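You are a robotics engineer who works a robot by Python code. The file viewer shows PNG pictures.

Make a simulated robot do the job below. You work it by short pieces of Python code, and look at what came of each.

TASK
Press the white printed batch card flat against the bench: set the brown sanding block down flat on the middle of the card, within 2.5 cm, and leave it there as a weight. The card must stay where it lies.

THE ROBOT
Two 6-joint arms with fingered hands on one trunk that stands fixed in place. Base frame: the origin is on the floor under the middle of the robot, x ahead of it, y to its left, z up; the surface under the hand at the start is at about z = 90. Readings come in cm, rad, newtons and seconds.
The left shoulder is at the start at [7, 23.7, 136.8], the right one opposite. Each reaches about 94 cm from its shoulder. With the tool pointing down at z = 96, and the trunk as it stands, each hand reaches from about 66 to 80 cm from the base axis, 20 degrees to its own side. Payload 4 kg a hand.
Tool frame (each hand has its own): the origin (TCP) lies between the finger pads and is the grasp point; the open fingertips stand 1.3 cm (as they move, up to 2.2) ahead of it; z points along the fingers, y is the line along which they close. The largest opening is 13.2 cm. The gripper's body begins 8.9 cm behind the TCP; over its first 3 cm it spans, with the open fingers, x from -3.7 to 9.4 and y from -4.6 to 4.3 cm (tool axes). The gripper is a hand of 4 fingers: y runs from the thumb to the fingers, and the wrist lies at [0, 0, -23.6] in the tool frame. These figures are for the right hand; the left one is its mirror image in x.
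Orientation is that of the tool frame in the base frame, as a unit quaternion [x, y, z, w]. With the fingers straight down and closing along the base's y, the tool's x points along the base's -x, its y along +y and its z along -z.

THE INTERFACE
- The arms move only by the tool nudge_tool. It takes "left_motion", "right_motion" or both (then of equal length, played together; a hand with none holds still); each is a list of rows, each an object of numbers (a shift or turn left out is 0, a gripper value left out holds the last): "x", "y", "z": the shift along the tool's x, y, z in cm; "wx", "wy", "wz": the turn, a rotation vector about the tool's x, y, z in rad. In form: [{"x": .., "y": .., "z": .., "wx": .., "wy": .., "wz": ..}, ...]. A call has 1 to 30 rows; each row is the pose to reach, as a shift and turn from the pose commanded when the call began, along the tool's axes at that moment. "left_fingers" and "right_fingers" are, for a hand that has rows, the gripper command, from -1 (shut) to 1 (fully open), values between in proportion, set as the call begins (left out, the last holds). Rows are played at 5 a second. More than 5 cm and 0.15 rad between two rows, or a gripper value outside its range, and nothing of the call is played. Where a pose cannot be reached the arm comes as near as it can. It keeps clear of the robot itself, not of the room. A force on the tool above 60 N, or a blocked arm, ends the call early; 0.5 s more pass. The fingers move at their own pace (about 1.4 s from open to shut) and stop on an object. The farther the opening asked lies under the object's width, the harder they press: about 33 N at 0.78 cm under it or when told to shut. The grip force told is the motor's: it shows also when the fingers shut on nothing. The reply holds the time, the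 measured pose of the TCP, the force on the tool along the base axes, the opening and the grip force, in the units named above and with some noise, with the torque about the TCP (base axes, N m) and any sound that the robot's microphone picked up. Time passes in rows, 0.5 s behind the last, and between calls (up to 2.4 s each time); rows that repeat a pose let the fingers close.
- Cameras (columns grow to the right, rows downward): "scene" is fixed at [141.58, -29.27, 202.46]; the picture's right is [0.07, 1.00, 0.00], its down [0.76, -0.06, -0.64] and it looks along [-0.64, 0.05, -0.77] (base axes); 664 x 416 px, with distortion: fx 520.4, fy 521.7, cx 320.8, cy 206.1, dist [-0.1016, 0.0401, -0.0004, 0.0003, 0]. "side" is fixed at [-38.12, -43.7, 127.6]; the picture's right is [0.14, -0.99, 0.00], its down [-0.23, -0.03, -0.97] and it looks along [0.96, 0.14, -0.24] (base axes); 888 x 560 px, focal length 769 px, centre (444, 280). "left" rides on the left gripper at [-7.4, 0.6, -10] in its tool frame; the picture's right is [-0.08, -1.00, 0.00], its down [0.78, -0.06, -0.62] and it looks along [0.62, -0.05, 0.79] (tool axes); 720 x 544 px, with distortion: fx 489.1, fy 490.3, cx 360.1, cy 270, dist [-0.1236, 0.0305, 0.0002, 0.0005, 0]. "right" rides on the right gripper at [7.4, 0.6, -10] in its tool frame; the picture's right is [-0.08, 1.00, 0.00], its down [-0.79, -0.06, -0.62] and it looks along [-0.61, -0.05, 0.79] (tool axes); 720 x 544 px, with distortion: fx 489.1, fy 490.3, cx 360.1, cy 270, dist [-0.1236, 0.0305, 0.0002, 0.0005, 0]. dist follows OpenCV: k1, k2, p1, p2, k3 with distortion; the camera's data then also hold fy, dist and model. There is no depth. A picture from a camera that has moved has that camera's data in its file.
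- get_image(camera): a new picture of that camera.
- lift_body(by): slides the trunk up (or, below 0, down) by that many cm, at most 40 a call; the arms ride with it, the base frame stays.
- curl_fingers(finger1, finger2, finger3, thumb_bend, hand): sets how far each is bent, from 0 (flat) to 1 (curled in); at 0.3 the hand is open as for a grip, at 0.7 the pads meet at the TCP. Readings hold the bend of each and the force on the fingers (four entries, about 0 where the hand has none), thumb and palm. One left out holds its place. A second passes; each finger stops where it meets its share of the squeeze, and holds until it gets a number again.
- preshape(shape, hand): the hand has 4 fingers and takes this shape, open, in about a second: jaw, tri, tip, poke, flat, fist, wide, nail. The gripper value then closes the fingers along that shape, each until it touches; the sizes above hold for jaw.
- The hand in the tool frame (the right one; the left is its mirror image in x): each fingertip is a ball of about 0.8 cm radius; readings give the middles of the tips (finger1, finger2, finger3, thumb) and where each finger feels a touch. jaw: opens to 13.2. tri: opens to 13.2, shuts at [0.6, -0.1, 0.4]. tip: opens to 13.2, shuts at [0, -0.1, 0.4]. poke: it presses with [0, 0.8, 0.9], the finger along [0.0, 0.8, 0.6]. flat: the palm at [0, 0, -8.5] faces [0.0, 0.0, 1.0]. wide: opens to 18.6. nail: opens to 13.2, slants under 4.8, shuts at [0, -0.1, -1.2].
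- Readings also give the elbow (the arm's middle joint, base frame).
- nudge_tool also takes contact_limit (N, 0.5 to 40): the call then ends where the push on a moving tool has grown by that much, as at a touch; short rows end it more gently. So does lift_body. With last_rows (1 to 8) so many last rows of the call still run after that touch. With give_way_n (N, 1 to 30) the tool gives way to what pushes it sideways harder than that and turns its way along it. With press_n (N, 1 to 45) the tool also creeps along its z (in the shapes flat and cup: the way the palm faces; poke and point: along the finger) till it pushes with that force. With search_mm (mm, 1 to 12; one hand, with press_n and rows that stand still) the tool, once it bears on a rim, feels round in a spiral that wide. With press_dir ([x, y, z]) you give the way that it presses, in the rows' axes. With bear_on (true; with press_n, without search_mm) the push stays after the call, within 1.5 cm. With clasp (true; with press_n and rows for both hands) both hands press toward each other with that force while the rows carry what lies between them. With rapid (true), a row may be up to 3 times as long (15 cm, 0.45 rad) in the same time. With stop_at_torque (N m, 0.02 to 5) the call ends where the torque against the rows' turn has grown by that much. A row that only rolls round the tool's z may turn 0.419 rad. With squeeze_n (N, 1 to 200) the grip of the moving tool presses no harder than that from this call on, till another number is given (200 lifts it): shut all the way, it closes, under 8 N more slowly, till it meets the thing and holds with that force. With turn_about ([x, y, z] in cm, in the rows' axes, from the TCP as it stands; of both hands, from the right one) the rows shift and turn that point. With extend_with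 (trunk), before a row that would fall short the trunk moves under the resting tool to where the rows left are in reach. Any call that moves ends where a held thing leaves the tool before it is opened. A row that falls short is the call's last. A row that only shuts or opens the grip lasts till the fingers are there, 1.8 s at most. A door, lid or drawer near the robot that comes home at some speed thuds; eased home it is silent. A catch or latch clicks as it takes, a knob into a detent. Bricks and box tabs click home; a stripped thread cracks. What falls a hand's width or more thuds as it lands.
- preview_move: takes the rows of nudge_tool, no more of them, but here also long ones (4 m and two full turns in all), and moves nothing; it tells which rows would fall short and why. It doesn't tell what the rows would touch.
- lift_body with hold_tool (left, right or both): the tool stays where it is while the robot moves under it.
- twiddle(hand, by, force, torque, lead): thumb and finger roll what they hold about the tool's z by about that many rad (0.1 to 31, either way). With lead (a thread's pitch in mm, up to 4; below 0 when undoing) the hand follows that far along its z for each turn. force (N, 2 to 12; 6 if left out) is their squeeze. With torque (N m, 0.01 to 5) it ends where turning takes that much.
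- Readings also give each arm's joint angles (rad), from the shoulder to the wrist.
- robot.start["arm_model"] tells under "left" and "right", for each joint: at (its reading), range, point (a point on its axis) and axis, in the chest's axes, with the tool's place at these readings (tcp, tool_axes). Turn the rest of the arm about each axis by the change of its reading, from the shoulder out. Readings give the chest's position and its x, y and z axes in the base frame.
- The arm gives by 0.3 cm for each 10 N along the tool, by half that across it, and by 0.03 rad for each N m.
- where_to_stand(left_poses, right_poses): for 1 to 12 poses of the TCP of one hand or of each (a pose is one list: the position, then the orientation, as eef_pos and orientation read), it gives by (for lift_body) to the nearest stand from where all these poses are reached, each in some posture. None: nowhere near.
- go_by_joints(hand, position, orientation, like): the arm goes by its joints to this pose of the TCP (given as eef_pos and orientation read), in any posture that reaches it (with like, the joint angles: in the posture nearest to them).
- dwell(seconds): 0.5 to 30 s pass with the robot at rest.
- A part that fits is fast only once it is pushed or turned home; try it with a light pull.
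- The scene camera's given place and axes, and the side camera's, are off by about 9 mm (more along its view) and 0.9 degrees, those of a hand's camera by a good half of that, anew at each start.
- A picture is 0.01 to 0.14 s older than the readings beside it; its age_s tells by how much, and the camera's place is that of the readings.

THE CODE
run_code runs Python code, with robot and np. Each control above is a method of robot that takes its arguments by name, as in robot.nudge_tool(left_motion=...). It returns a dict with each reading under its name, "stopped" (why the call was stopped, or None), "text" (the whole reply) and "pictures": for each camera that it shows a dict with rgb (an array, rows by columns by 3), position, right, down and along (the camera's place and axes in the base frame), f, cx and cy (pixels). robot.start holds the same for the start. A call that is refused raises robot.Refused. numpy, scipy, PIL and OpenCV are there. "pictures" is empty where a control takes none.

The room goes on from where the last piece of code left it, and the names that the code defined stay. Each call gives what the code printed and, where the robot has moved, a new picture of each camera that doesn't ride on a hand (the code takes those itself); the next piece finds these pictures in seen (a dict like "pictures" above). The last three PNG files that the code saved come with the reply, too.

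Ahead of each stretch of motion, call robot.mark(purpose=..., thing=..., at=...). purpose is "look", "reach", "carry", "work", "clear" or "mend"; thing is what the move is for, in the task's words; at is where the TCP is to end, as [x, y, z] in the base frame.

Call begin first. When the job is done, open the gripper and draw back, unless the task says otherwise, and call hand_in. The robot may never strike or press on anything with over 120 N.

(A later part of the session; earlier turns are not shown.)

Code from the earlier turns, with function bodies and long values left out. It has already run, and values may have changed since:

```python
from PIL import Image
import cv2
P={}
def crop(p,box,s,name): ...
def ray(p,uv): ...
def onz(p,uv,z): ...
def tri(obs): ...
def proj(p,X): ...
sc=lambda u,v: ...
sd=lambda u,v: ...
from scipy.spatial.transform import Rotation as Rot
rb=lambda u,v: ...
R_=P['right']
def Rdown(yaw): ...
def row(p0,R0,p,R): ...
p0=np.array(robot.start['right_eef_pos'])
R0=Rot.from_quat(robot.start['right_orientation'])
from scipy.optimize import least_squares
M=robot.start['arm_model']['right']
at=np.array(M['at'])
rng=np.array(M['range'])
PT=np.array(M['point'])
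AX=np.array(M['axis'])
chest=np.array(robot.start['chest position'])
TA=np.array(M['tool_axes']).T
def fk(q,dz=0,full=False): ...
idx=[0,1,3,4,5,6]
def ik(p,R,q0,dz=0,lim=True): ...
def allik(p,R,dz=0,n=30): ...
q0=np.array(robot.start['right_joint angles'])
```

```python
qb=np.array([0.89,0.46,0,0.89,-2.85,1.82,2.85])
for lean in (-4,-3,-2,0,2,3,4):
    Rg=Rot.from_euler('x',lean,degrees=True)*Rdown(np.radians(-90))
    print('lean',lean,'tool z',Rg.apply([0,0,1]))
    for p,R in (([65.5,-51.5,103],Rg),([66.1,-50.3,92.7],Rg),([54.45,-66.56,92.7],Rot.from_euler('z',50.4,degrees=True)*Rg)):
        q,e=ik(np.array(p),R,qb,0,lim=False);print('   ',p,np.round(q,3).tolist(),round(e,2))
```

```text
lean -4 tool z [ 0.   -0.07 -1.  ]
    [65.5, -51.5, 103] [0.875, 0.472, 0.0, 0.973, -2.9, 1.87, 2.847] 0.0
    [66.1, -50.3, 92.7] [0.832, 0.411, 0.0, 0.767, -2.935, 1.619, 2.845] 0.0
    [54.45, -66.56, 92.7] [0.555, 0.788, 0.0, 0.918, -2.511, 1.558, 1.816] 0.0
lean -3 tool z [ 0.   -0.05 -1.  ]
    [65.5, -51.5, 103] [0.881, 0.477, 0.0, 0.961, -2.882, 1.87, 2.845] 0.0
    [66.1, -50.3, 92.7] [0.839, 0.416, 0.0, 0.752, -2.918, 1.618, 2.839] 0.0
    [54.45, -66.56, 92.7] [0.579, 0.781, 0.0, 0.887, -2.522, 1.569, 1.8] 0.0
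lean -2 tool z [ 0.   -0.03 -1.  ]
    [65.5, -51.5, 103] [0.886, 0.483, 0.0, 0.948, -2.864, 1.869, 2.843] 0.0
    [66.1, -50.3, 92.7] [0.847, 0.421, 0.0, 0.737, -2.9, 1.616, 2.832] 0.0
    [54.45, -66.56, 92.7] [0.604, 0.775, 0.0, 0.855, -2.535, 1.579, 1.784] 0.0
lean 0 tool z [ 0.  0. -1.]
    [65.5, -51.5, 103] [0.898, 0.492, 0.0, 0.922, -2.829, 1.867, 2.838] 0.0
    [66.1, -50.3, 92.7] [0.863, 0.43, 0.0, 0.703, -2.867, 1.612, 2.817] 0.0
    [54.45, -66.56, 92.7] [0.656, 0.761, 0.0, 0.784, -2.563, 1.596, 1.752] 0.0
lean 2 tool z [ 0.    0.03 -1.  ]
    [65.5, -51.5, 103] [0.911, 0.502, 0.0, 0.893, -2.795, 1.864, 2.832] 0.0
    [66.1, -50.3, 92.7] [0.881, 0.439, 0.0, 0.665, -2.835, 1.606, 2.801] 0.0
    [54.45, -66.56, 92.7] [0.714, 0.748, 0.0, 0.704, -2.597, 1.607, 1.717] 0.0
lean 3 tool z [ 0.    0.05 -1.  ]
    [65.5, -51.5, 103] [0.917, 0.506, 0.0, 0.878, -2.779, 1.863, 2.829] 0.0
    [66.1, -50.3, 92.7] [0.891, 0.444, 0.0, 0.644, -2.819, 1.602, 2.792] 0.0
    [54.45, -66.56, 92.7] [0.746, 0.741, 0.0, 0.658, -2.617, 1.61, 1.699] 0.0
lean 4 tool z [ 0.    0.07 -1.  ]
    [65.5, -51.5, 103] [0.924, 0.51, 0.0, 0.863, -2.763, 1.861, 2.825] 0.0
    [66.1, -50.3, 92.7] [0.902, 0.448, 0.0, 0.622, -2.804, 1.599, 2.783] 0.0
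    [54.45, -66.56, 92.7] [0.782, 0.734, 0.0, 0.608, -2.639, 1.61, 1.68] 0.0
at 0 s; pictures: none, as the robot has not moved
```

```python
Rg=Rot.from_euler('x',3,degrees=True)*Rdown(np.radians(-90))
pre=[65.5,-51.5,103]
qpre,e=ik(np.array(pre),Rg,qb)
robot.mark(purpose='reach',thing='brown sanding block',at=[66.1,-50.3,92.8])
r=robot.go_by_joints(hand='right',position=pre,orientation=Rg.as_quat().tolist(),like=qpre.tolist())
print(r['text'])
H1=robot.get_image(camera='right')['pictures']['right']
Image.fromarray(H1['rgb']).save('c.png')
```

```text
t: 4.7
left_eef_pos: [69.85, 23.76, 96.0]
left_orientation: [0.0, 1.0, -0.001, 0.0]
left_contact_force: [1.0, 0.8, 1.5]
left_wrist_torque: [-0.01, 0.0, -0.05]
left_width: 13.18
left_grip_force: 0.1
left_shape: jaw
left_bend: [0.3, 0.3, 0.3, 0.3]
left_finger forces: [0.0, 0.1, 0.1, 0.0, 0.1, 0.0]
left_fingertips: [[-2.22, 7.48, 0.44], [0.08, 7.44, 0.47], [2.25, 7.44, 0.52], [-0.04, -7.61, 0.4]]
left_joint angles: [0.843, 0.0, 0.0, 0.948, 0.0, -1.792, 1.571]
left_elbow: [35.98, 23.85, 115.24]
right_eef_pos: [65.41, -51.5, 103.02]
right_orientation: [0.708, 0.706, 0.018, -0.02]
right_contact_force: [0.1, -0.3, -0.1]
right_wrist_torque: [0.04, 0.03, -0.01]
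right_width: 13.2
right_grip_force: 0.0
right_shape: jaw
right_bend: [0.3, 0.3, 0.3, 0.3]
right_finger forces: [0.1, 0.0, 0.1, 0.1, 0.1, 0.0]
right_fingertips: [[2.33, 7.39, 0.43], [0.01, 7.37, 0.46], [-2.31, 7.38, 0.55], [0.03, -7.51, 0.45]]
right_joint angles: [0.923, 0.503, 0.0, 0.871, -2.782, 1.862, 2.831]
right_elbow: [34.07, -40.82, 120.13]
trunk travel left (down, up): [-85.0, 9.0]
chest position: [0.17, 0.04, 136.76]
chest axes: [[1.0, -0.0001, -0.0004], [0.0001, 1.0, -0.0001], [0.0004, 0.0001, 1.0]]
at 5 s; pictures: scene, side, c.png
```

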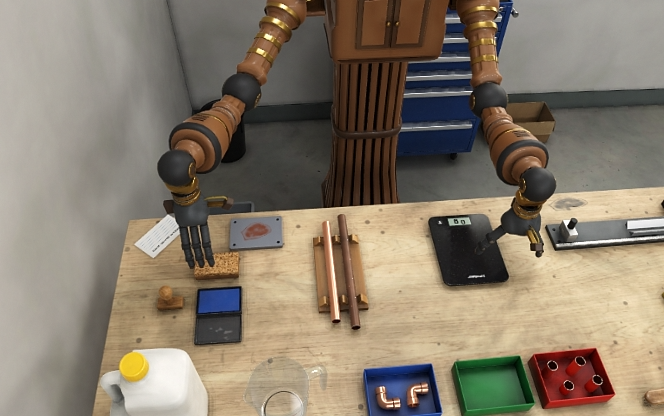

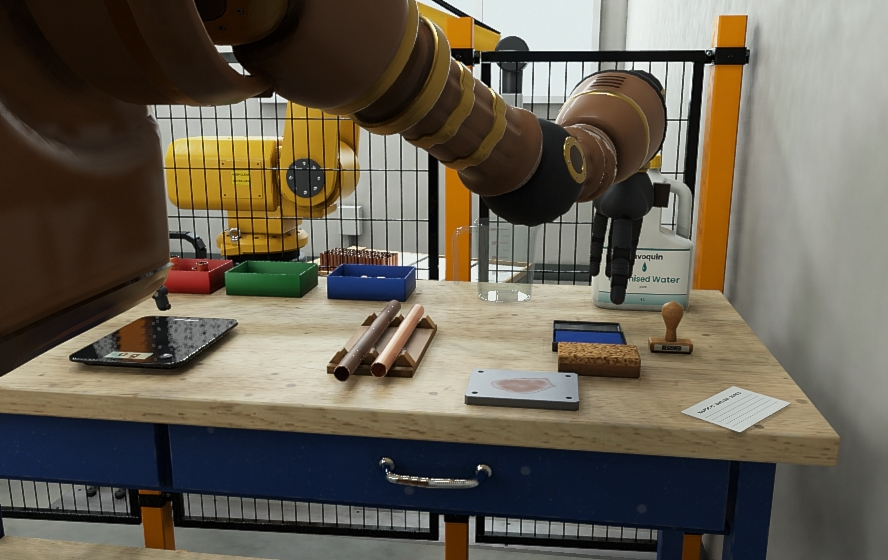

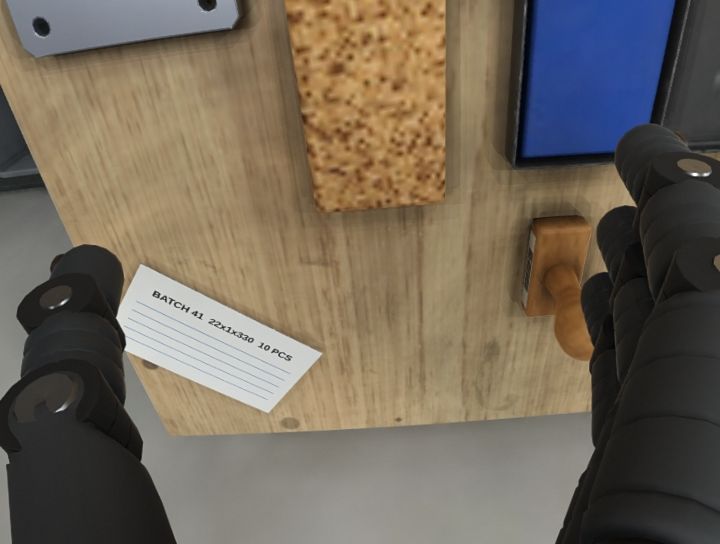

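```python
for nm,uv,z in [('blk near y-',(317,212),92.65),('blk far y-',(445,202),92.65),('blk near edge',(285,2),92.65),('blk far edge',(446,2),92.65),('pad bottom',(506,155),90.05),('pad top',(516,166),91.5),('B',(141,264),90.1),('C',(322,353),90.1),('D',(269,413),90.1),('hole1',(41.5,27),91.2),('knot',(290,423),90)]:
    print(nm,onz(H1,uv,z))
for k,uv in [('B',(141,264)),('C',(322,353)),('D',(269,413)),('hole1',(41.5,27)),('knot',(290,423)),('blk near y-',(317,212)),('blk far y-',(445,202))]:
    a,b,c=pts_[k] if False else {'B':(sc(462,219),sd(644,488),(244.7,124.7)),'C':(sc(260,409),sd(854,383),(179.5,238.7)),'D':(sc(145,327),sd(1083,453),(97.5,197.3)),'hole1':(sc(750,192),sd(195,431),(422.5,115.5)),'knot':(sc(104,354),sd(1127,444),(87,211)),'blk near y-':(sc(514,386),sd(483,275),(313,254)),'blk far y-':(sc(505,510),sd(468,221),(320,311))}[k]
    print(k,tri([(P['scene'],a),(P['side'],b),(P['right'],c),(H1,uv)]),tri([(P['right'],c),(H1,uv)]))
S=seen
im=S['side']['rgb'].copy()
big=cv2.resize(im[200:400,540:720],None,fx=5,fy=5,interpolation=cv2.INTER_CUBIC)
pc=np.array(r['right_eef_pos']);Rc=Rot.from_quat(r['right_orientation'])
for t in r['right_fingertips']:
    u=(proj(S['side'],pc+Rc.apply(t))+.5-[540,200])*5; cv2.circle(big,tuple(int(x) for x in u),4,(255,0,0),-1)
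Image.fromarray(big).save('a.png')
big=cv2.resize(S['scene']['rgb'][190:300,150:260],None,fx=8,fy=8,interpolation=cv2.INTER_CUBIC)
for t in r['right_fingertips']:
    u=(proj(S['scene'],pc+Rc.apply(t))+.5-[150,190])*8; cv2.circle(big,tuple(int(x) for x in u),4,(255,0,0),-1)
Image.fromarray(big).save('b.png')
big=H1['rgb'].copy()
for t in r['right_fingertips']:
    u=proj(H1,pc+Rc.apply(t)); cv2.circle(big,tuple(int(x) for x in u),4,(255,0,0),-1)
Image.fromarray(big).save('c.png')
```

```text
blk near y- [ 62.93 -55.52  92.65]
blk far y- [ 69.05 -55.44  92.65]
blk near edge [ 62.84 -46.28  92.65]
blk far edge [ 69.03 -46.77  92.65]
pad bottom [ 72.5  -54.35  90.05]
pad top [ 72.63 -54.34  91.5 ]
B [ 51.63 -59.41  90.1 ]
C [ 61.5  -67.33  90.1 ]
D [ 56.73 -73.27  90.1 ]
hole1 [ 51.73 -46.05  91.2 ]
knot [ 58.08 -74.66  90.  ]
B (array([ 51.84, -59.5 ,  90.23]), [0.09, 0.3, 0.33, 0.22]) (array([ 51.97, -59.17,  90.63]), [0.09, 0.09])
C (array([ 61.67, -67.62,  90.11]), [0.02, 0.34, 0.34, 0.29]) (array([ 61.63, -67.15,  90.51]), [0.17, 0.17])
D (array([ 56.85, -73.53,  90.07]), [0.09, 0.29, 0.36, 0.22]) (array([ 56.91, -73.07,  90.47]), [0.17, 0.17])
hole1 (array([ 51.94, -46.17,  91.26]), [0.03, 0.2, 0.19, 0.19]) (array([ 52.  , -46.09,  91.6 ]), [0.06, 0.06])
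knot (array([ 58.14, -75.19,  89.89]), [0.11, 0.31, 0.38, 0.29]) (array([ 58.2 , -74.68,  90.24]), [0.22, 0.22])
blk near y- (array([ 62.94, -55.7 ,  92.64]), [0.15, 0.34, 0.32, 0.16]) (array([ 62.9 , -55.47,  92.59]), [0.08, 0.08])
blk far y- (array([ 69.19, -55.77,  92.57]), [0.04, 0.36, 0.17, 0.27]) (array([ 69.08, -55.51,  92.74]), [0.11, 0.11])
at 5 s; pictures: a.png, b.png, c.png
```

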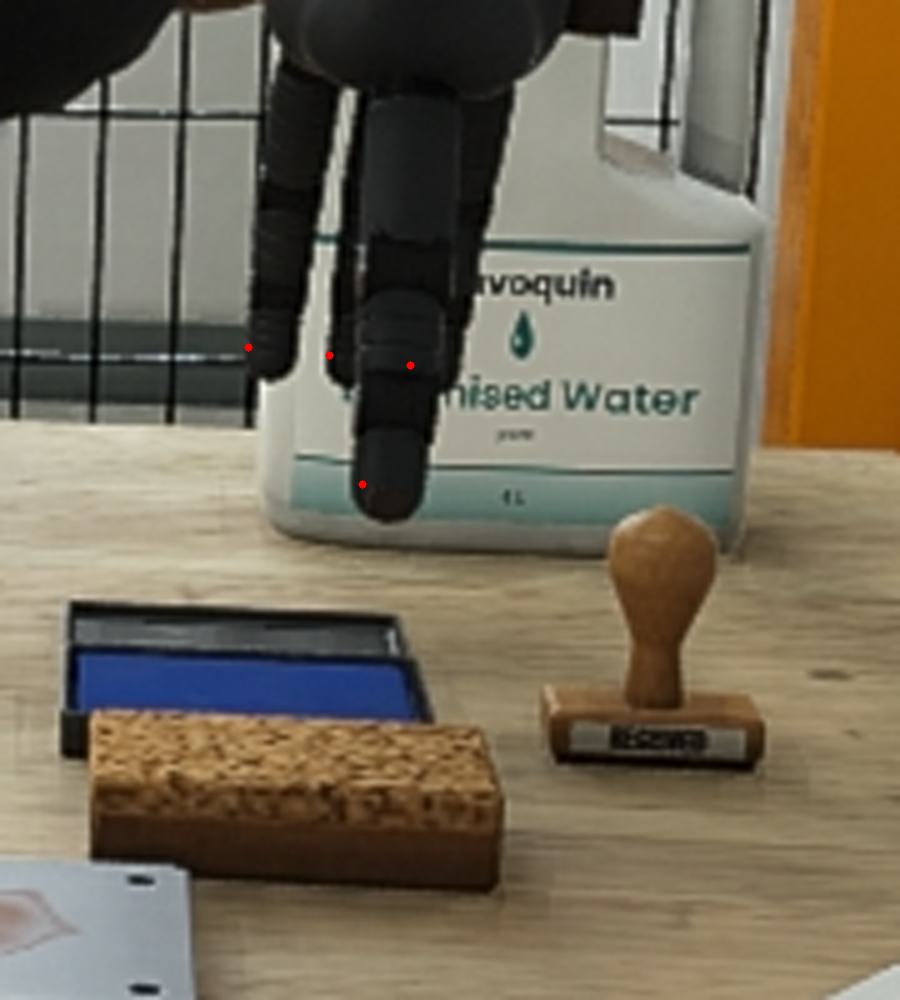

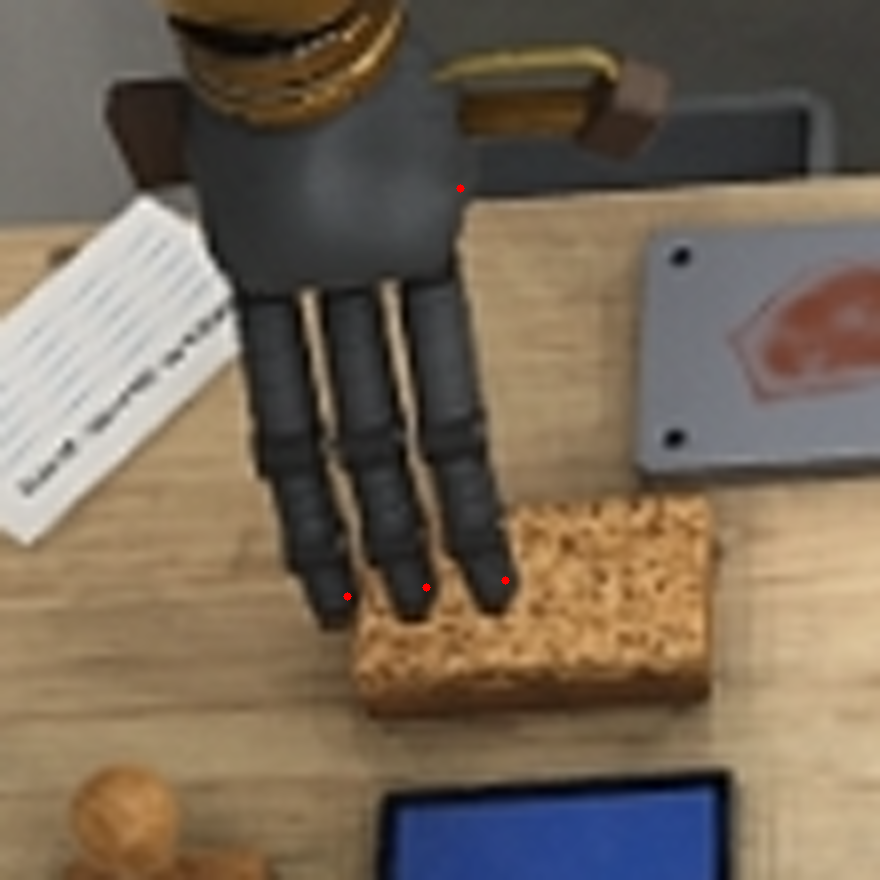

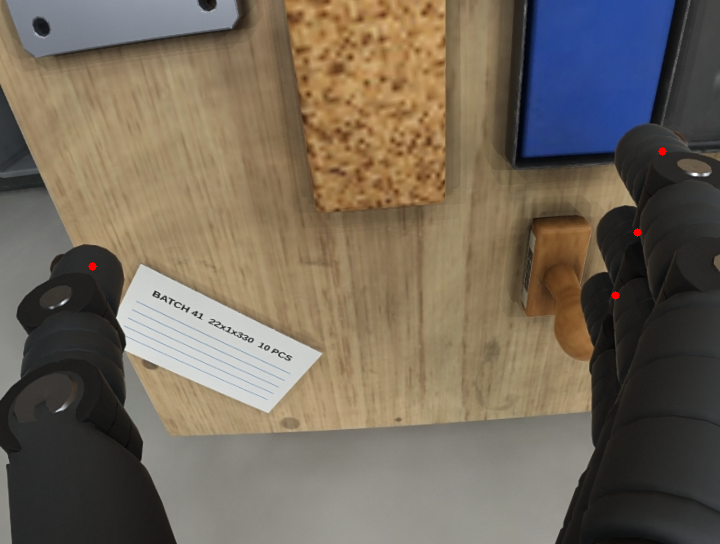

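```python
from scipy.spatial.transform import Slerp
cmd_p=np.array(pre,float);cmd_R=Rg
def go(poses,**kw):
    global cmd_p,cmd_R
    rows=[row(cmd_p,cmd_R,p,R) for p,R in poses]
    r=robot.nudge_tool(right_motion=rows,**kw)
    if r['stopped'] is None: cmd_p,cmd_R=np.array(poses[-1][0],float),poses[-1][1]
    else: cmd_p,cmd_R=np.array(r['right_eef_pos']),Rot.from_quat(r['right_orientation'])
    return r
def show(r):
    print('stopped',r['stopped'])
    print('\n'.join(l for l in r['text'].split('\n') if not l.startswith('left_') and not l.startswith('chest axes')))
    p=np.array(r['right_eef_pos']);R=Rot.from_quat(r['right_orientation'])
    print('tips',p+R.apply(np.array(r['right_fingertips'])))
a=cmd_p.copy();b=np.array([66.15,-50.2,95.8])
ss=[.12,.35,.6,.82,.95,1]
poses=[(np.r_[a[:2]+(b[:2]-a[:2])*min(1,s*1.25),a[2]+(b[2]-a[2])*s],Rg) for s in ss]
r=go(poses,right_fingers=0.2)
show(r)
H2=robot.get_image(camera='right')['pictures']['right']
Image.fromarray(H2['rgb']).save('c.png')
```

```text
stopped None
t: 6.3
right_eef_pos: [66.11, -50.13, 95.72]
right_orientation: [0.707, 0.706, 0.018, -0.021]
right_contact_force: [0.2, -0.9, 0.3]
right_wrist_torque: [-0.02, 0.02, -0.01]
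right_width: 7.84
right_grip_force: 0.0
right_shape: jaw
right_bend: [0.47, 0.47, 0.47, 0.46]
right_finger forces: [0.0, 0.0, 0.1, 0.0, 0.1, 0.0]
right_fingertips: [[2.3, 4.64, 0.53], [-0.05, 4.69, 0.46], [-2.32, 4.6, 0.49], [-0.03, -4.9, 0.39]]
right_joint angles: [0.895, 0.452, 0.0, 0.726, -2.813, 1.688, 2.815]
right_elbow: [34.13, -39.34, 119.23]
right joints allow a turn about the tool's z of: [0.175, -5.76]
trunk travel left (down, up): [-85.0, 9.0]
chest position: [0.16, 0.02, 136.76]
tips [[ 70.75 -47.81  95.3 ]
 [ 70.8  -50.16  95.24]
 [ 70.7  -52.43  95.08]
 [ 61.21 -50.13  95.35]]
at 6 s; pictures: scene, side, c.png
```

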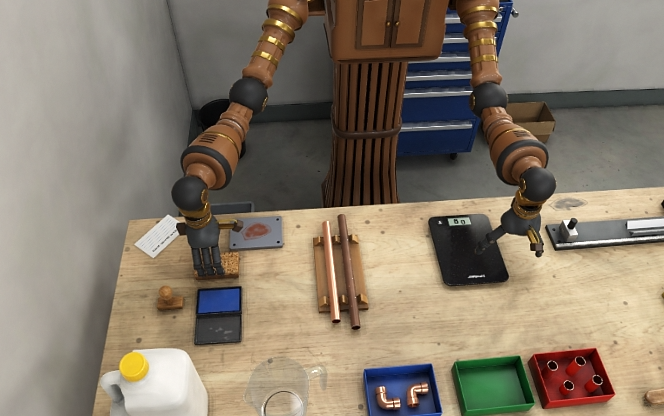

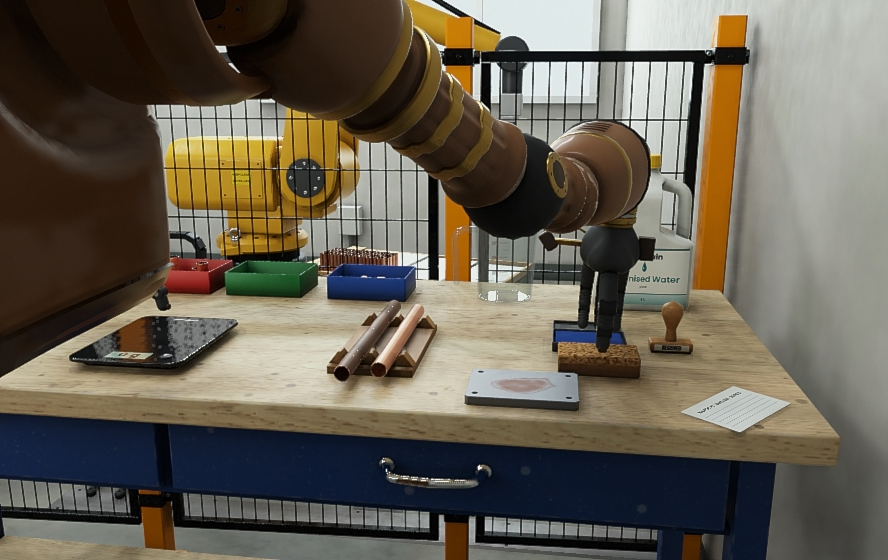

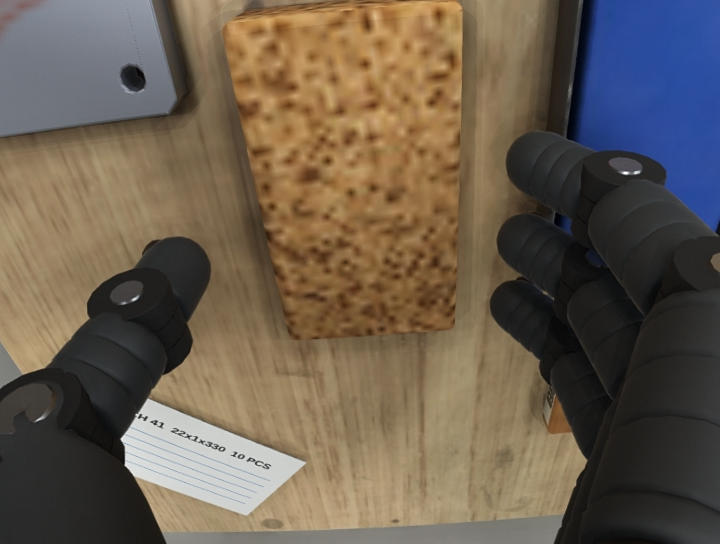

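```python
for nm,uv,z in [('near y-',(289,340),92.65),('far y-',(455,329),92.65),('near y+',(223,20),92.65),('far y+',(463,4),92.65),('pad top',(568,130),91.5),('pad bottom',(550,125),90.05),('hole2',(133,78),91.2)]:
    print(nm,onz(H2,uv,z))
print(tri([(H1,(317,212)),(H2,(289,340))]),tri([(H1,(445,202)),(H2,(455,329))]))
print(tri([(H1,(322,353)),(H2,(306,462))]),tri([(H1,(269,413)),(H2,(247,516))]))
big=H2['rgb'].copy()
pc=np.array(r['right_eef_pos']);Rc=Rot.from_quat(r['right_orientation'])
for t in r['right_fingertips']:
    X=pc+Rc.apply(t)
    u=proj(H2,X); cv2.circle(big,tuple(int(x) for x in u),int(0.8*489/np.linalg.norm(X-H2['position'])),(255,0,0),1)
    X[2]-=4.0
    u=proj(H2,X); cv2.circle(big,tuple(int(x) for x in u),int(0.8*489/np.linalg.norm(X-H2['position'])),(0,255,0),1)
Image.fromarray(big).resize((1080,816)).save('c.png')
```

```text
near y- [ 62.94 -55.61  92.65]
far y- [ 69.11 -55.52  92.65]
near y+ [ 62.98 -44.62  92.65]
far y+ [ 69.05 -44.75  92.65]
pad top [ 72.62 -48.64  91.5 ]
pad bottom [ 72.56 -48.96  90.05]
hole2 [ 59.46 -46.06  91.2 ]
(array([ 62.98, -55.41,  92.86]), [0.02, 0.02]) (array([ 69.05, -55.35,  92.83]), [0.03, 0.03])
(array([ 61.54, -67.32,  90.12]), [0.04, 0.04]) (array([ 56.81, -73.09,  90.25]), [0.02, 0.02])
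at 6 s; pictures: c.png
```

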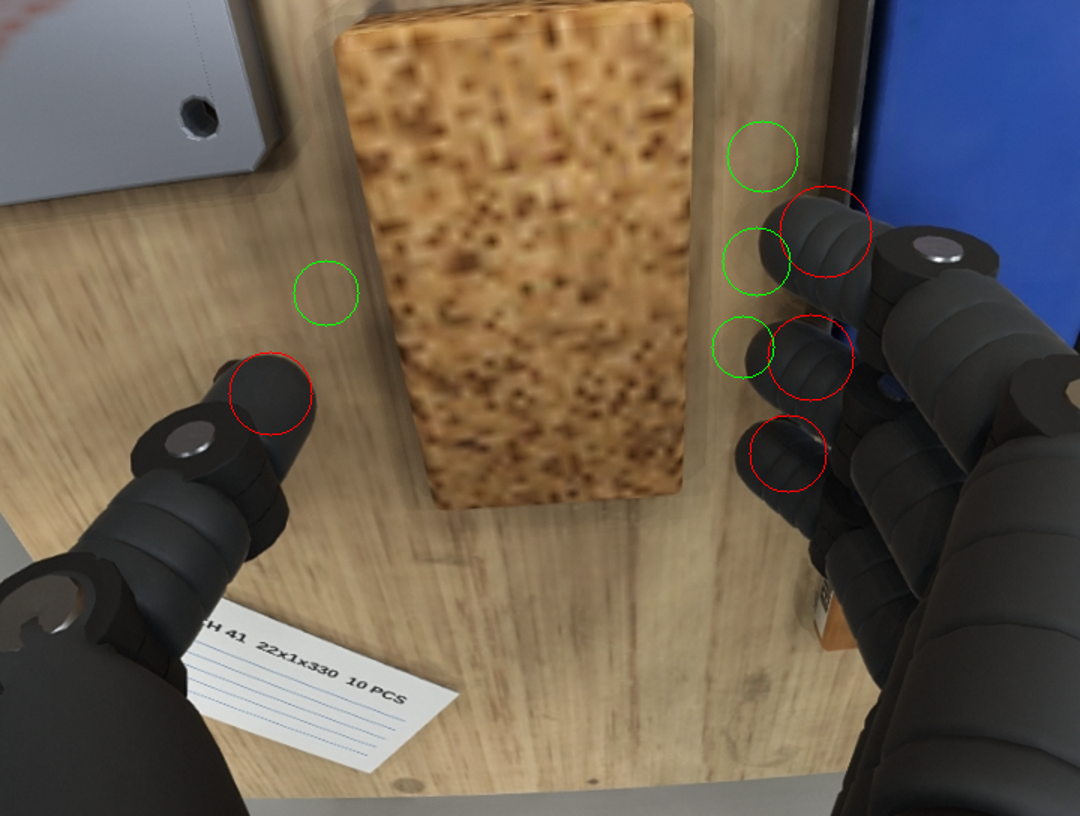

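```python
g=np.array([66.2,-50.1,92.0])
a=cmd_p.copy()
r=go([(a+(g-a)*s,Rg) for s in (.3,.6,.85,1)],contact_limit=6)
show(r)
if r['stopped'] is None:
    r=go([(g,Rg)],right_fingers=-1,squeeze_n=15)
    show(r)
H3=robot.get_image(camera='right')['pictures']['right']
Image.fromarray(H3['rgb']).save('c.png')
```

```text
stopped None
t: 8.3
right_eef_pos: [66.19, -50.0, 91.89]
right_orientation: [0.708, 0.706, 0.017, -0.02]
right_contact_force: [-0.6, -1.1, -0.1]
right_wrist_torque: [0.07, 0.0, -0.04]
right_width: 7.83
right_grip_force: 0.1
right_shape: jaw
right_bend: [0.46, 0.46, 0.46, 0.46]
right_finger forces: [0.0, 0.1, 0.1, 0.1, 0.0, 0.0]
right_fingertips: [[2.34, 4.67, 0.54], [-0.01, 4.75, 0.56], [-2.32, 4.71, 0.49], [0.07, -4.93, 0.3]]
right_joint angles: [0.906, 0.435, 0.0, 0.599, -2.829, 1.574, 2.789]
right_elbow: [34.42, -38.68, 119.41]
right joints allow a turn about the tool's z of: [0.175, -5.76]
trunk travel left (down, up): [-85.0, 9.0]
chest position: [0.16, 0.01, 136.76]
tips [[ 70.86 -47.65  91.45]
 [ 70.94 -49.99  91.31]
 [ 70.89 -52.3   91.26]
 [ 61.26 -49.9   91.62]]
stopped None
t: 10.0
right_eef_pos: [66.25, -50.09, 91.99]
right_orientation: [0.708, 0.706, 0.017, -0.02]
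right_contact_force: [0.6, -0.4, 0.2]
right_mean force: [0.01, -0.19, -0.15]
right_wrist_torque: [0.0, 0.0, 0.04]
right_width: 5.64
right_grip_force: 14.3
right_shape: jaw
right_bend: [0.53, 0.53, 0.53, 0.52]
right_finger forces: [4.7, 4.9, 4.8, 0.0, 14.4, 0.0]
right_fingertips: [[2.28, 3.47, 0.45], [0.03, 3.57, 0.42], [-2.32, 3.49, 0.55], [0.04, -3.79, 0.29]]
right_touch: [[2.34, 2.97, 0.54], [-0.06, 3.05, 0.46], [-2.33, 2.99, 0.51], [0.0, -3.2, 0.28]]
right_joint angles: [0.908, 0.433, 0.0, 0.597, -2.831, 1.574, 2.789]
right_elbow: [34.72, -38.77, 119.01]
right joints allow a turn about the tool's z of: [0.175, -5.76]
trunk travel left (down, up): [-85.0, 9.0]
chest position: [0.17, 0.02, 136.76]
tips [[ 69.72 -47.8   91.64]
 [ 69.82 -50.05  91.56]
 [ 69.73 -52.39  91.3 ]
 [ 62.46 -50.02  91.72]]
at 10 s; pictures: scene, side, c.png
```

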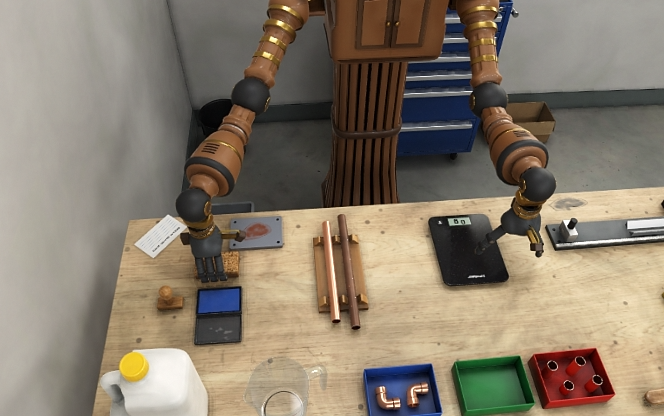

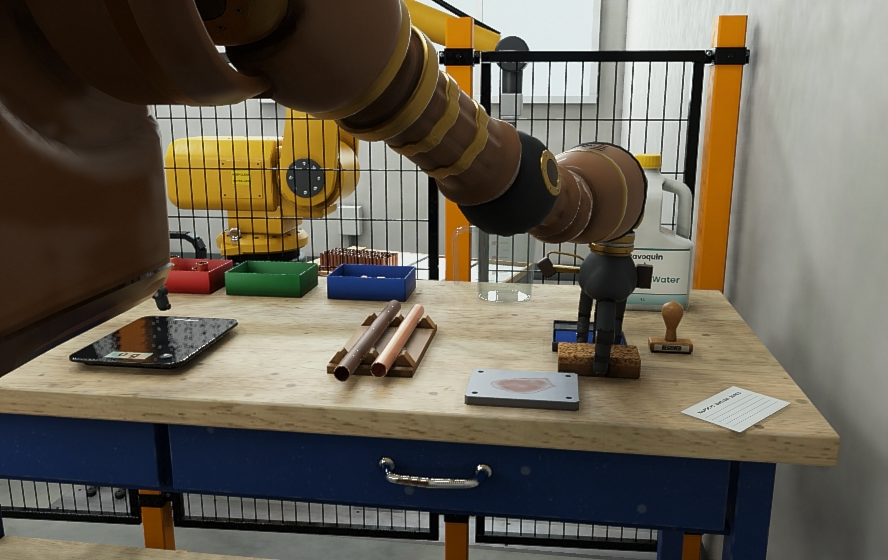

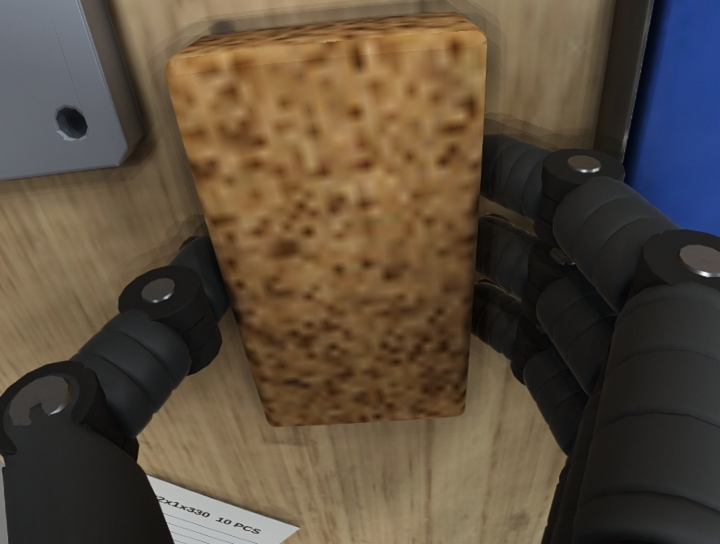

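```python
tgt=np.array([54.35,-66.25,92.0]);dyaw=50.4
Rp=Rot.from_euler('z',dyaw,degrees=True)*Rg
a=cmd_p.copy()
sm=lambda t:t*t*(3-2*t)
zs=[92.8,94.3,95.7,96.6,97.0,97.1,97.0,96.8,96.4,95.8,95.1,94.4,93.8]
ss=[0,0]+[sm(t) for t in np.linspace(0,1,11)[1:]]+[1]
poses=[(np.r_[a[:2]+(tgt[:2]-a[:2])*s,z],Rot.from_euler('z',dyaw*s,degrees=True)*Rg) for s,z in zip(ss,zs)]
pv=robot.preview_move(right_motion=[row(cmd_p,cmd_R,p,R) for p,R in poses+[(tgt,Rp)]])
print(pv['text'])
if 'short' not in pv['text'].split('\n')[0] or 'no row' in pv['text'] :
    robot.mark(purpose='carry',thing='brown sanding block',at=tgt.tolist())
    r=go(poses)
    show(r)
    H4=robot.get_image(camera='right')['pictures']['right']
    Image.fromarray(H4['rgb']).save('c.png')
```

```text
every row is in reach
right fingertips at the last pose, as now bent (base frame): [[54.8, -62.1, 91.6], [56.6, -63.5, 91.5], [58.3, -65.0, 91.4], [51.9, -69.2, 91.7]]
stopped None
t: 13.1
right_eef_pos: [54.33, -66.23, 93.7]
right_orientation: [0.339, 0.94, 0.007, -0.025]
right_contact_force: [-0.2, -0.7, -0.5]
right_wrist_torque: [-0.02, 0.03, 0.0]
right_width: 5.63
right_grip_force: 15.3
right_shape: jaw
right_bend: [0.53, 0.53, 0.53, 0.52]
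right_finger forces: [4.8, 4.9, 4.8, 0.0, 14.7, 0.1]
right_fingertips: [[2.28, 3.47, 0.45], [0.03, 3.57, 0.42], [-2.32, 3.49, 0.55], [0.04, -3.79, 0.29]]
right_touch: [[2.27, 3.07, 0.57], [0.03, 2.96, 0.53], [-2.32, 3.05, 0.48], [-0.03, -3.17, 0.28]]
right_joint angles: [0.723, 0.749, 0.0, 0.724, -2.602, 1.648, 1.728]
right_elbow: [26.79, -48.21, 119.23]
right joints allow a turn about the tool's z of: [1.222, -4.712]
trunk travel left (down, up): [-85.0, 9.0]
chest position: [0.16, 0.01, 136.76]
tips [[ 54.77 -62.09  93.36]
 [ 56.57 -63.45  93.27]
 [ 58.32 -65.01  93.02]
 [ 51.87 -69.11  93.43]]
at 13 s; pictures: scene, side, c.png
```

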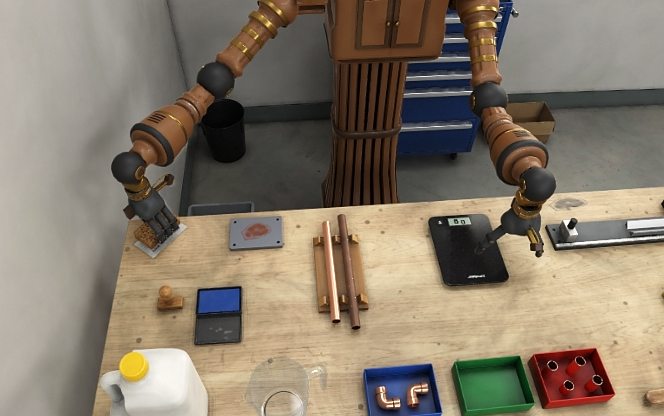

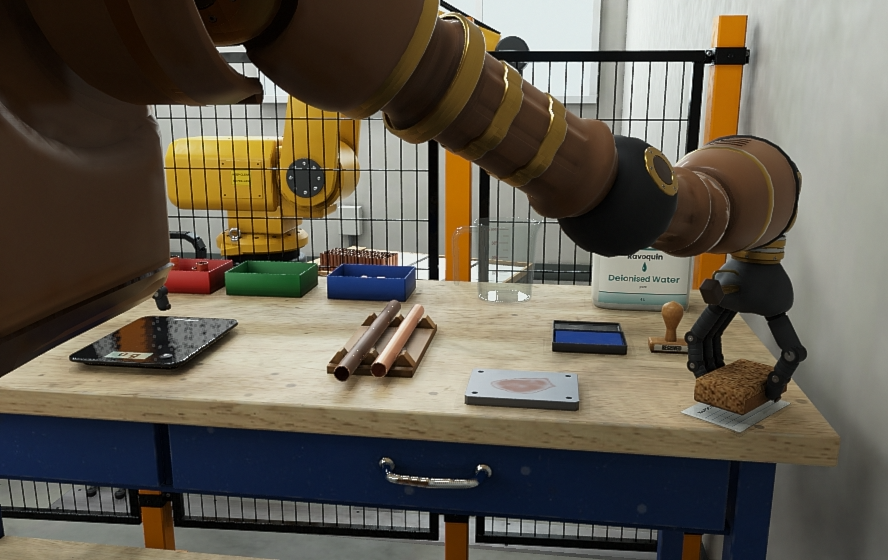

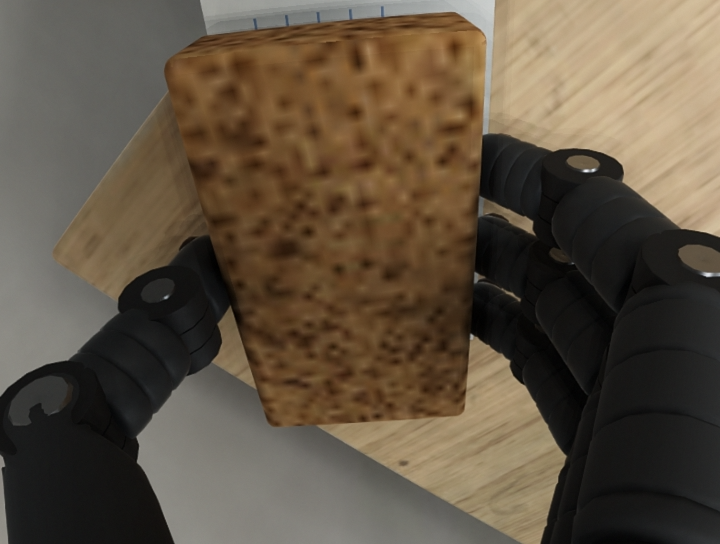

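```python
u=np.array([np.cos(np.radians(-39.6)),np.sin(np.radians(-39.6)),0]);v=np.array([-u[1],u[0],0])
for nm,uv,z in [('card L',(201,1),90.1),('card L',(206,33),90.1),('card R',(495,1),90.1),('card R',(489,130),90.1),('b1',(165,62),94.45),('b2',(487,33),94.45),('b3',(465,414),94.45),('b4',(270,427),94.45)]:
    X=onz(H4,uv,z);print(nm,X,round((X-tgt)@u,2),round((X-tgt)@v,2))
crop(seen['side'],(660,320,830,450),6,'a.png')
```

```text
card L [ 47.47 -65.3   90.1 ] -5.91 -3.65
card L [ 48.06 -65.85  90.1 ] -5.1 -3.7
card R [ 52.83 -59.8   90.1 ] -5.28 4.01
card R [ 55.55 -62.03  90.1 ] -1.77 4.02
b1 [ 48.27 -65.42  94.45] -5.22 -3.24
b2 [ 52.15 -60.71  94.45] -5.22 2.87
b3 [ 60.51 -67.55  94.45] 5.57 2.92
b4 [ 56.76 -72.44  94.45] 5.81 -3.23
at 13 s; pictures: a.png
```

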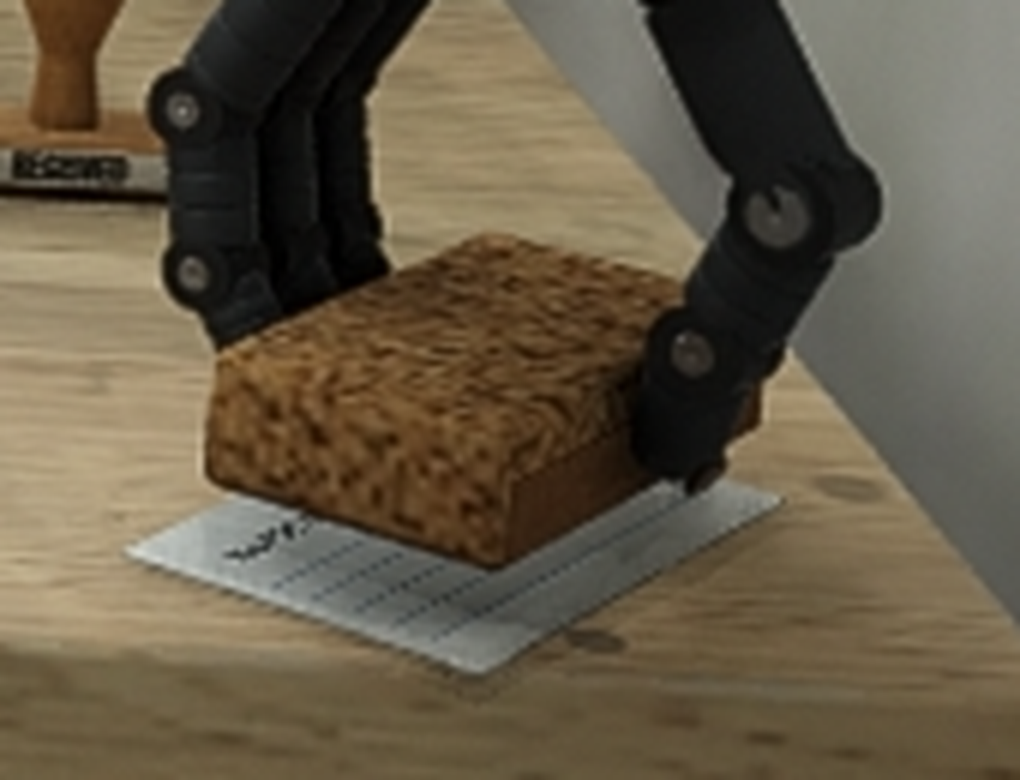

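```python
t2=tgt+0.3*v-0.15*u
poses=[(np.r_[(tgt+(t2-tgt)*s)[:2],z],Rp) for s,z in [(.7,93.2),(1,92.7),(1,92.35),(1,92.15),(1,92.0),(1,91.85)]]
r=go(poses,contact_limit=3)
show(r)
H5=robot.get_image(camera='right')['pictures']['right']
Image.fromarray(H5['rgb']).save('c.png')
crop(robot.get_image(camera='side')['pictures']['side'],(660,320,830,450),6,'a.png')
```

```text
stopped stopped in row 6 (right hand): the force on the tool changed by as much as was asked; the commanded pose now lies on the row's line, as far along as the tool got
t: 15.0
right_eef_pos: [54.53, -65.94, 92.07]
right_orientation: [0.339, 0.941, 0.008, -0.023]
right_contact_force: [0.5, 0.2, 1.4]
right_wrist_torque: [0.06, -0.02, -0.03]
right_width: 5.63
right_grip_force: 15.5
right_shape: jaw
right_bend: [0.53, 0.53, 0.53, 0.52]
right_finger forces: [5.0, 5.0, 4.9, 0.0, 14.8, 0.0]
right_fingertips: [[2.28, 3.47, 0.45], [0.03, 3.57, 0.42], [-2.32, 3.49, 0.55], [0.04, -3.79, 0.29]]
right_touch: [[2.32, 3.07, 0.52], [-0.08, 3.02, 0.46], [-2.37, 2.9, 0.52], [0.04, -3.1, 0.3]]
right_joint angles: [0.728, 0.731, 0.0, 0.681, -2.615, 1.607, 1.716]
right_elbow: [26.93, -47.44, 119.04]
right joints allow a turn about the tool's z of: [1.222, -4.712]
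trunk travel left (down, up): [-85.1, 8.9]
chest position: [0.14, 0.04, 136.76]
stopped in row 6 (right hand): the force on the tool changed by as much as was asked; the commanded pose now lies on the row's line, as far along as the tool got
tips [[ 54.97 -61.8   91.73]
 [ 56.77 -63.16  91.65]
 [ 58.52 -64.71  91.41]
 [ 52.07 -68.82  91.78]]
at 15 s; pictures: scene, side, c.png, a.png
```

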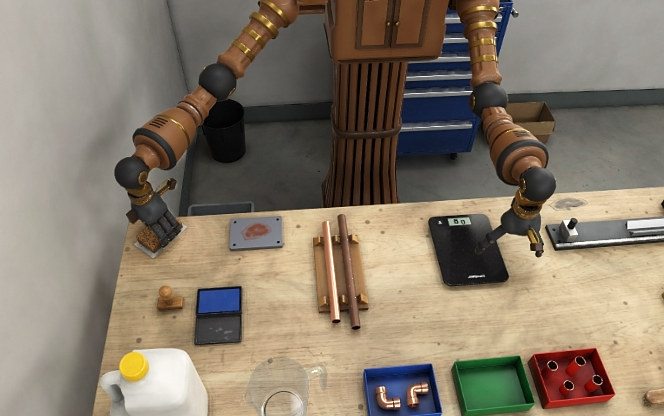

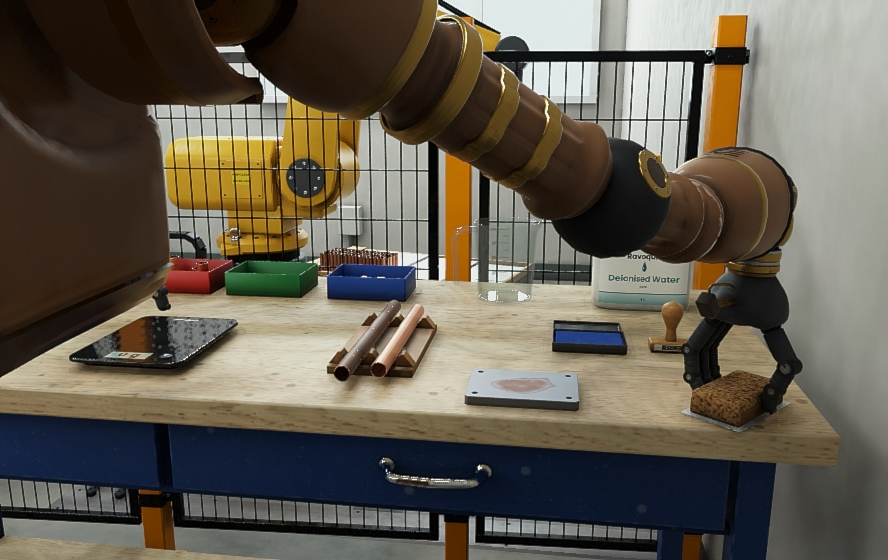

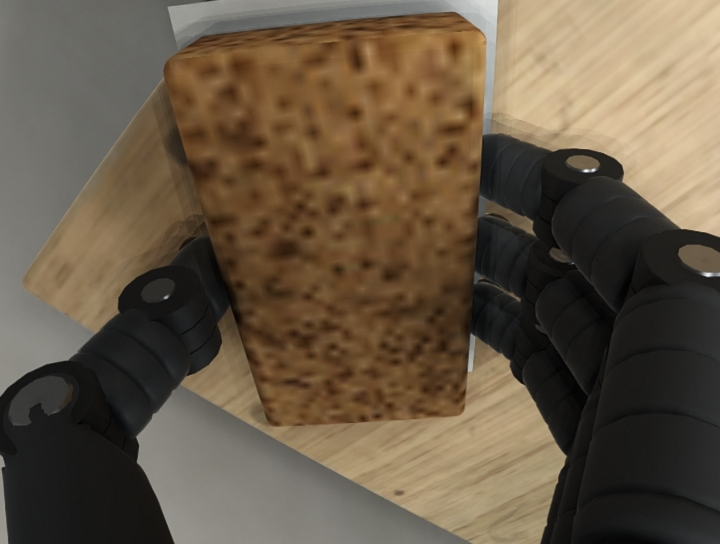

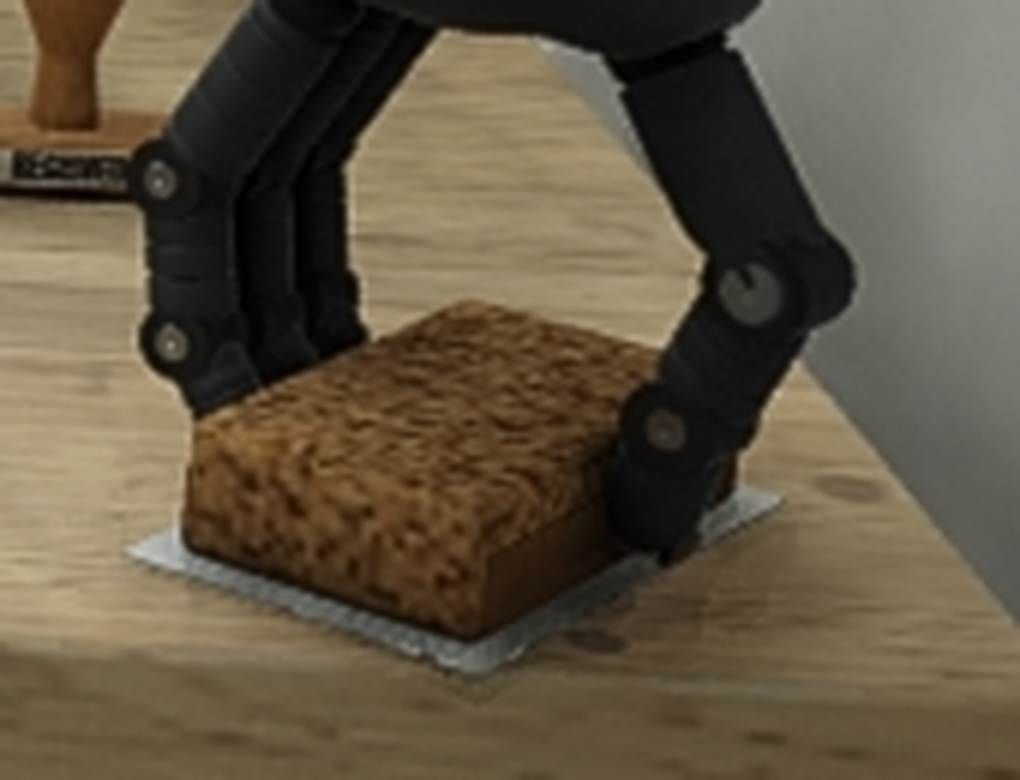

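```python
end=np.array([55.0,-63.5,106.0])
robot.mark(purpose='clear',thing='brown sanding block',at=end.tolist())
r=go([(cmd_p.copy(),cmd_R)],right_fingers=0.35)
print(r['right_width'],r['right_finger forces'],r['stopped'])
if r['right_width']>7.8:
    a=cmd_p.copy();Rk=cmd_R
    poses=[(np.r_[a[:2]+(end[:2]-a[:2])*s,z],Rk) for s,z in [(0,93.0),(0,95.0),(.1,97.8),(.4,100.8),(.7,103.4),(.92,105.2),(1,106)]]
    r=go(poses,right_fingers=1)
show(r)
H6=robot.get_image(camera='right')['pictures']['right']
Image.fromarray(H6['rgb']).save('c.png')
F={c:robot.get_image(camera=c)['pictures'][c] for c in ('scene','side')}
crop(F['side'],(520,290,860,470),4,'b.png')
crop(F['scene'],(110,190,310,360),6,'a.png')
```

```text
8.64 [0.0, 0.1, 0.0, 0.0, 0.0, 0.1] None
stopped None
t: 18.3
right_eef_pos: [54.84, -63.54, 106.11]
right_orientation: [0.34, 0.94, 0.009, -0.024]
right_contact_force: [0.0, -0.4, 0.4]
right_wrist_torque: [0.03, -0.04, -0.01]
right_width: 13.17
right_grip_force: 0.0
right_shape: jaw
right_bend: [0.3, 0.3, 0.3, 0.3]
right_finger forces: [0.1, 0.0, 0.0, 0.0, 0.1, 0.0]
right_fingertips: [[2.22, 7.43, 0.55], [0.02, 7.41, 0.48], [-2.3, 7.42, 0.56], [0.0, -7.7, 0.4]]
right_joint angles: [0.752, 0.813, 0.0, 1.033, -2.527, 1.957, 1.864]
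right_elbow: [25.85, -49.47, 121.19]
right joints allow a turn about the tool's z of: [1.047, -4.712]
trunk travel left (down, up): [-85.1, 8.9]
chest position: [0.16, 0.01, 136.76]
tips [[ 57.87 -56.39 105.68]
 [ 59.55 -57.82 105.64]
 [ 61.33 -59.29 105.44]
 [ 49.9  -69.44 105.71]]
at 18 s; pictures: scene, side, c.png, b.png, a.png
```

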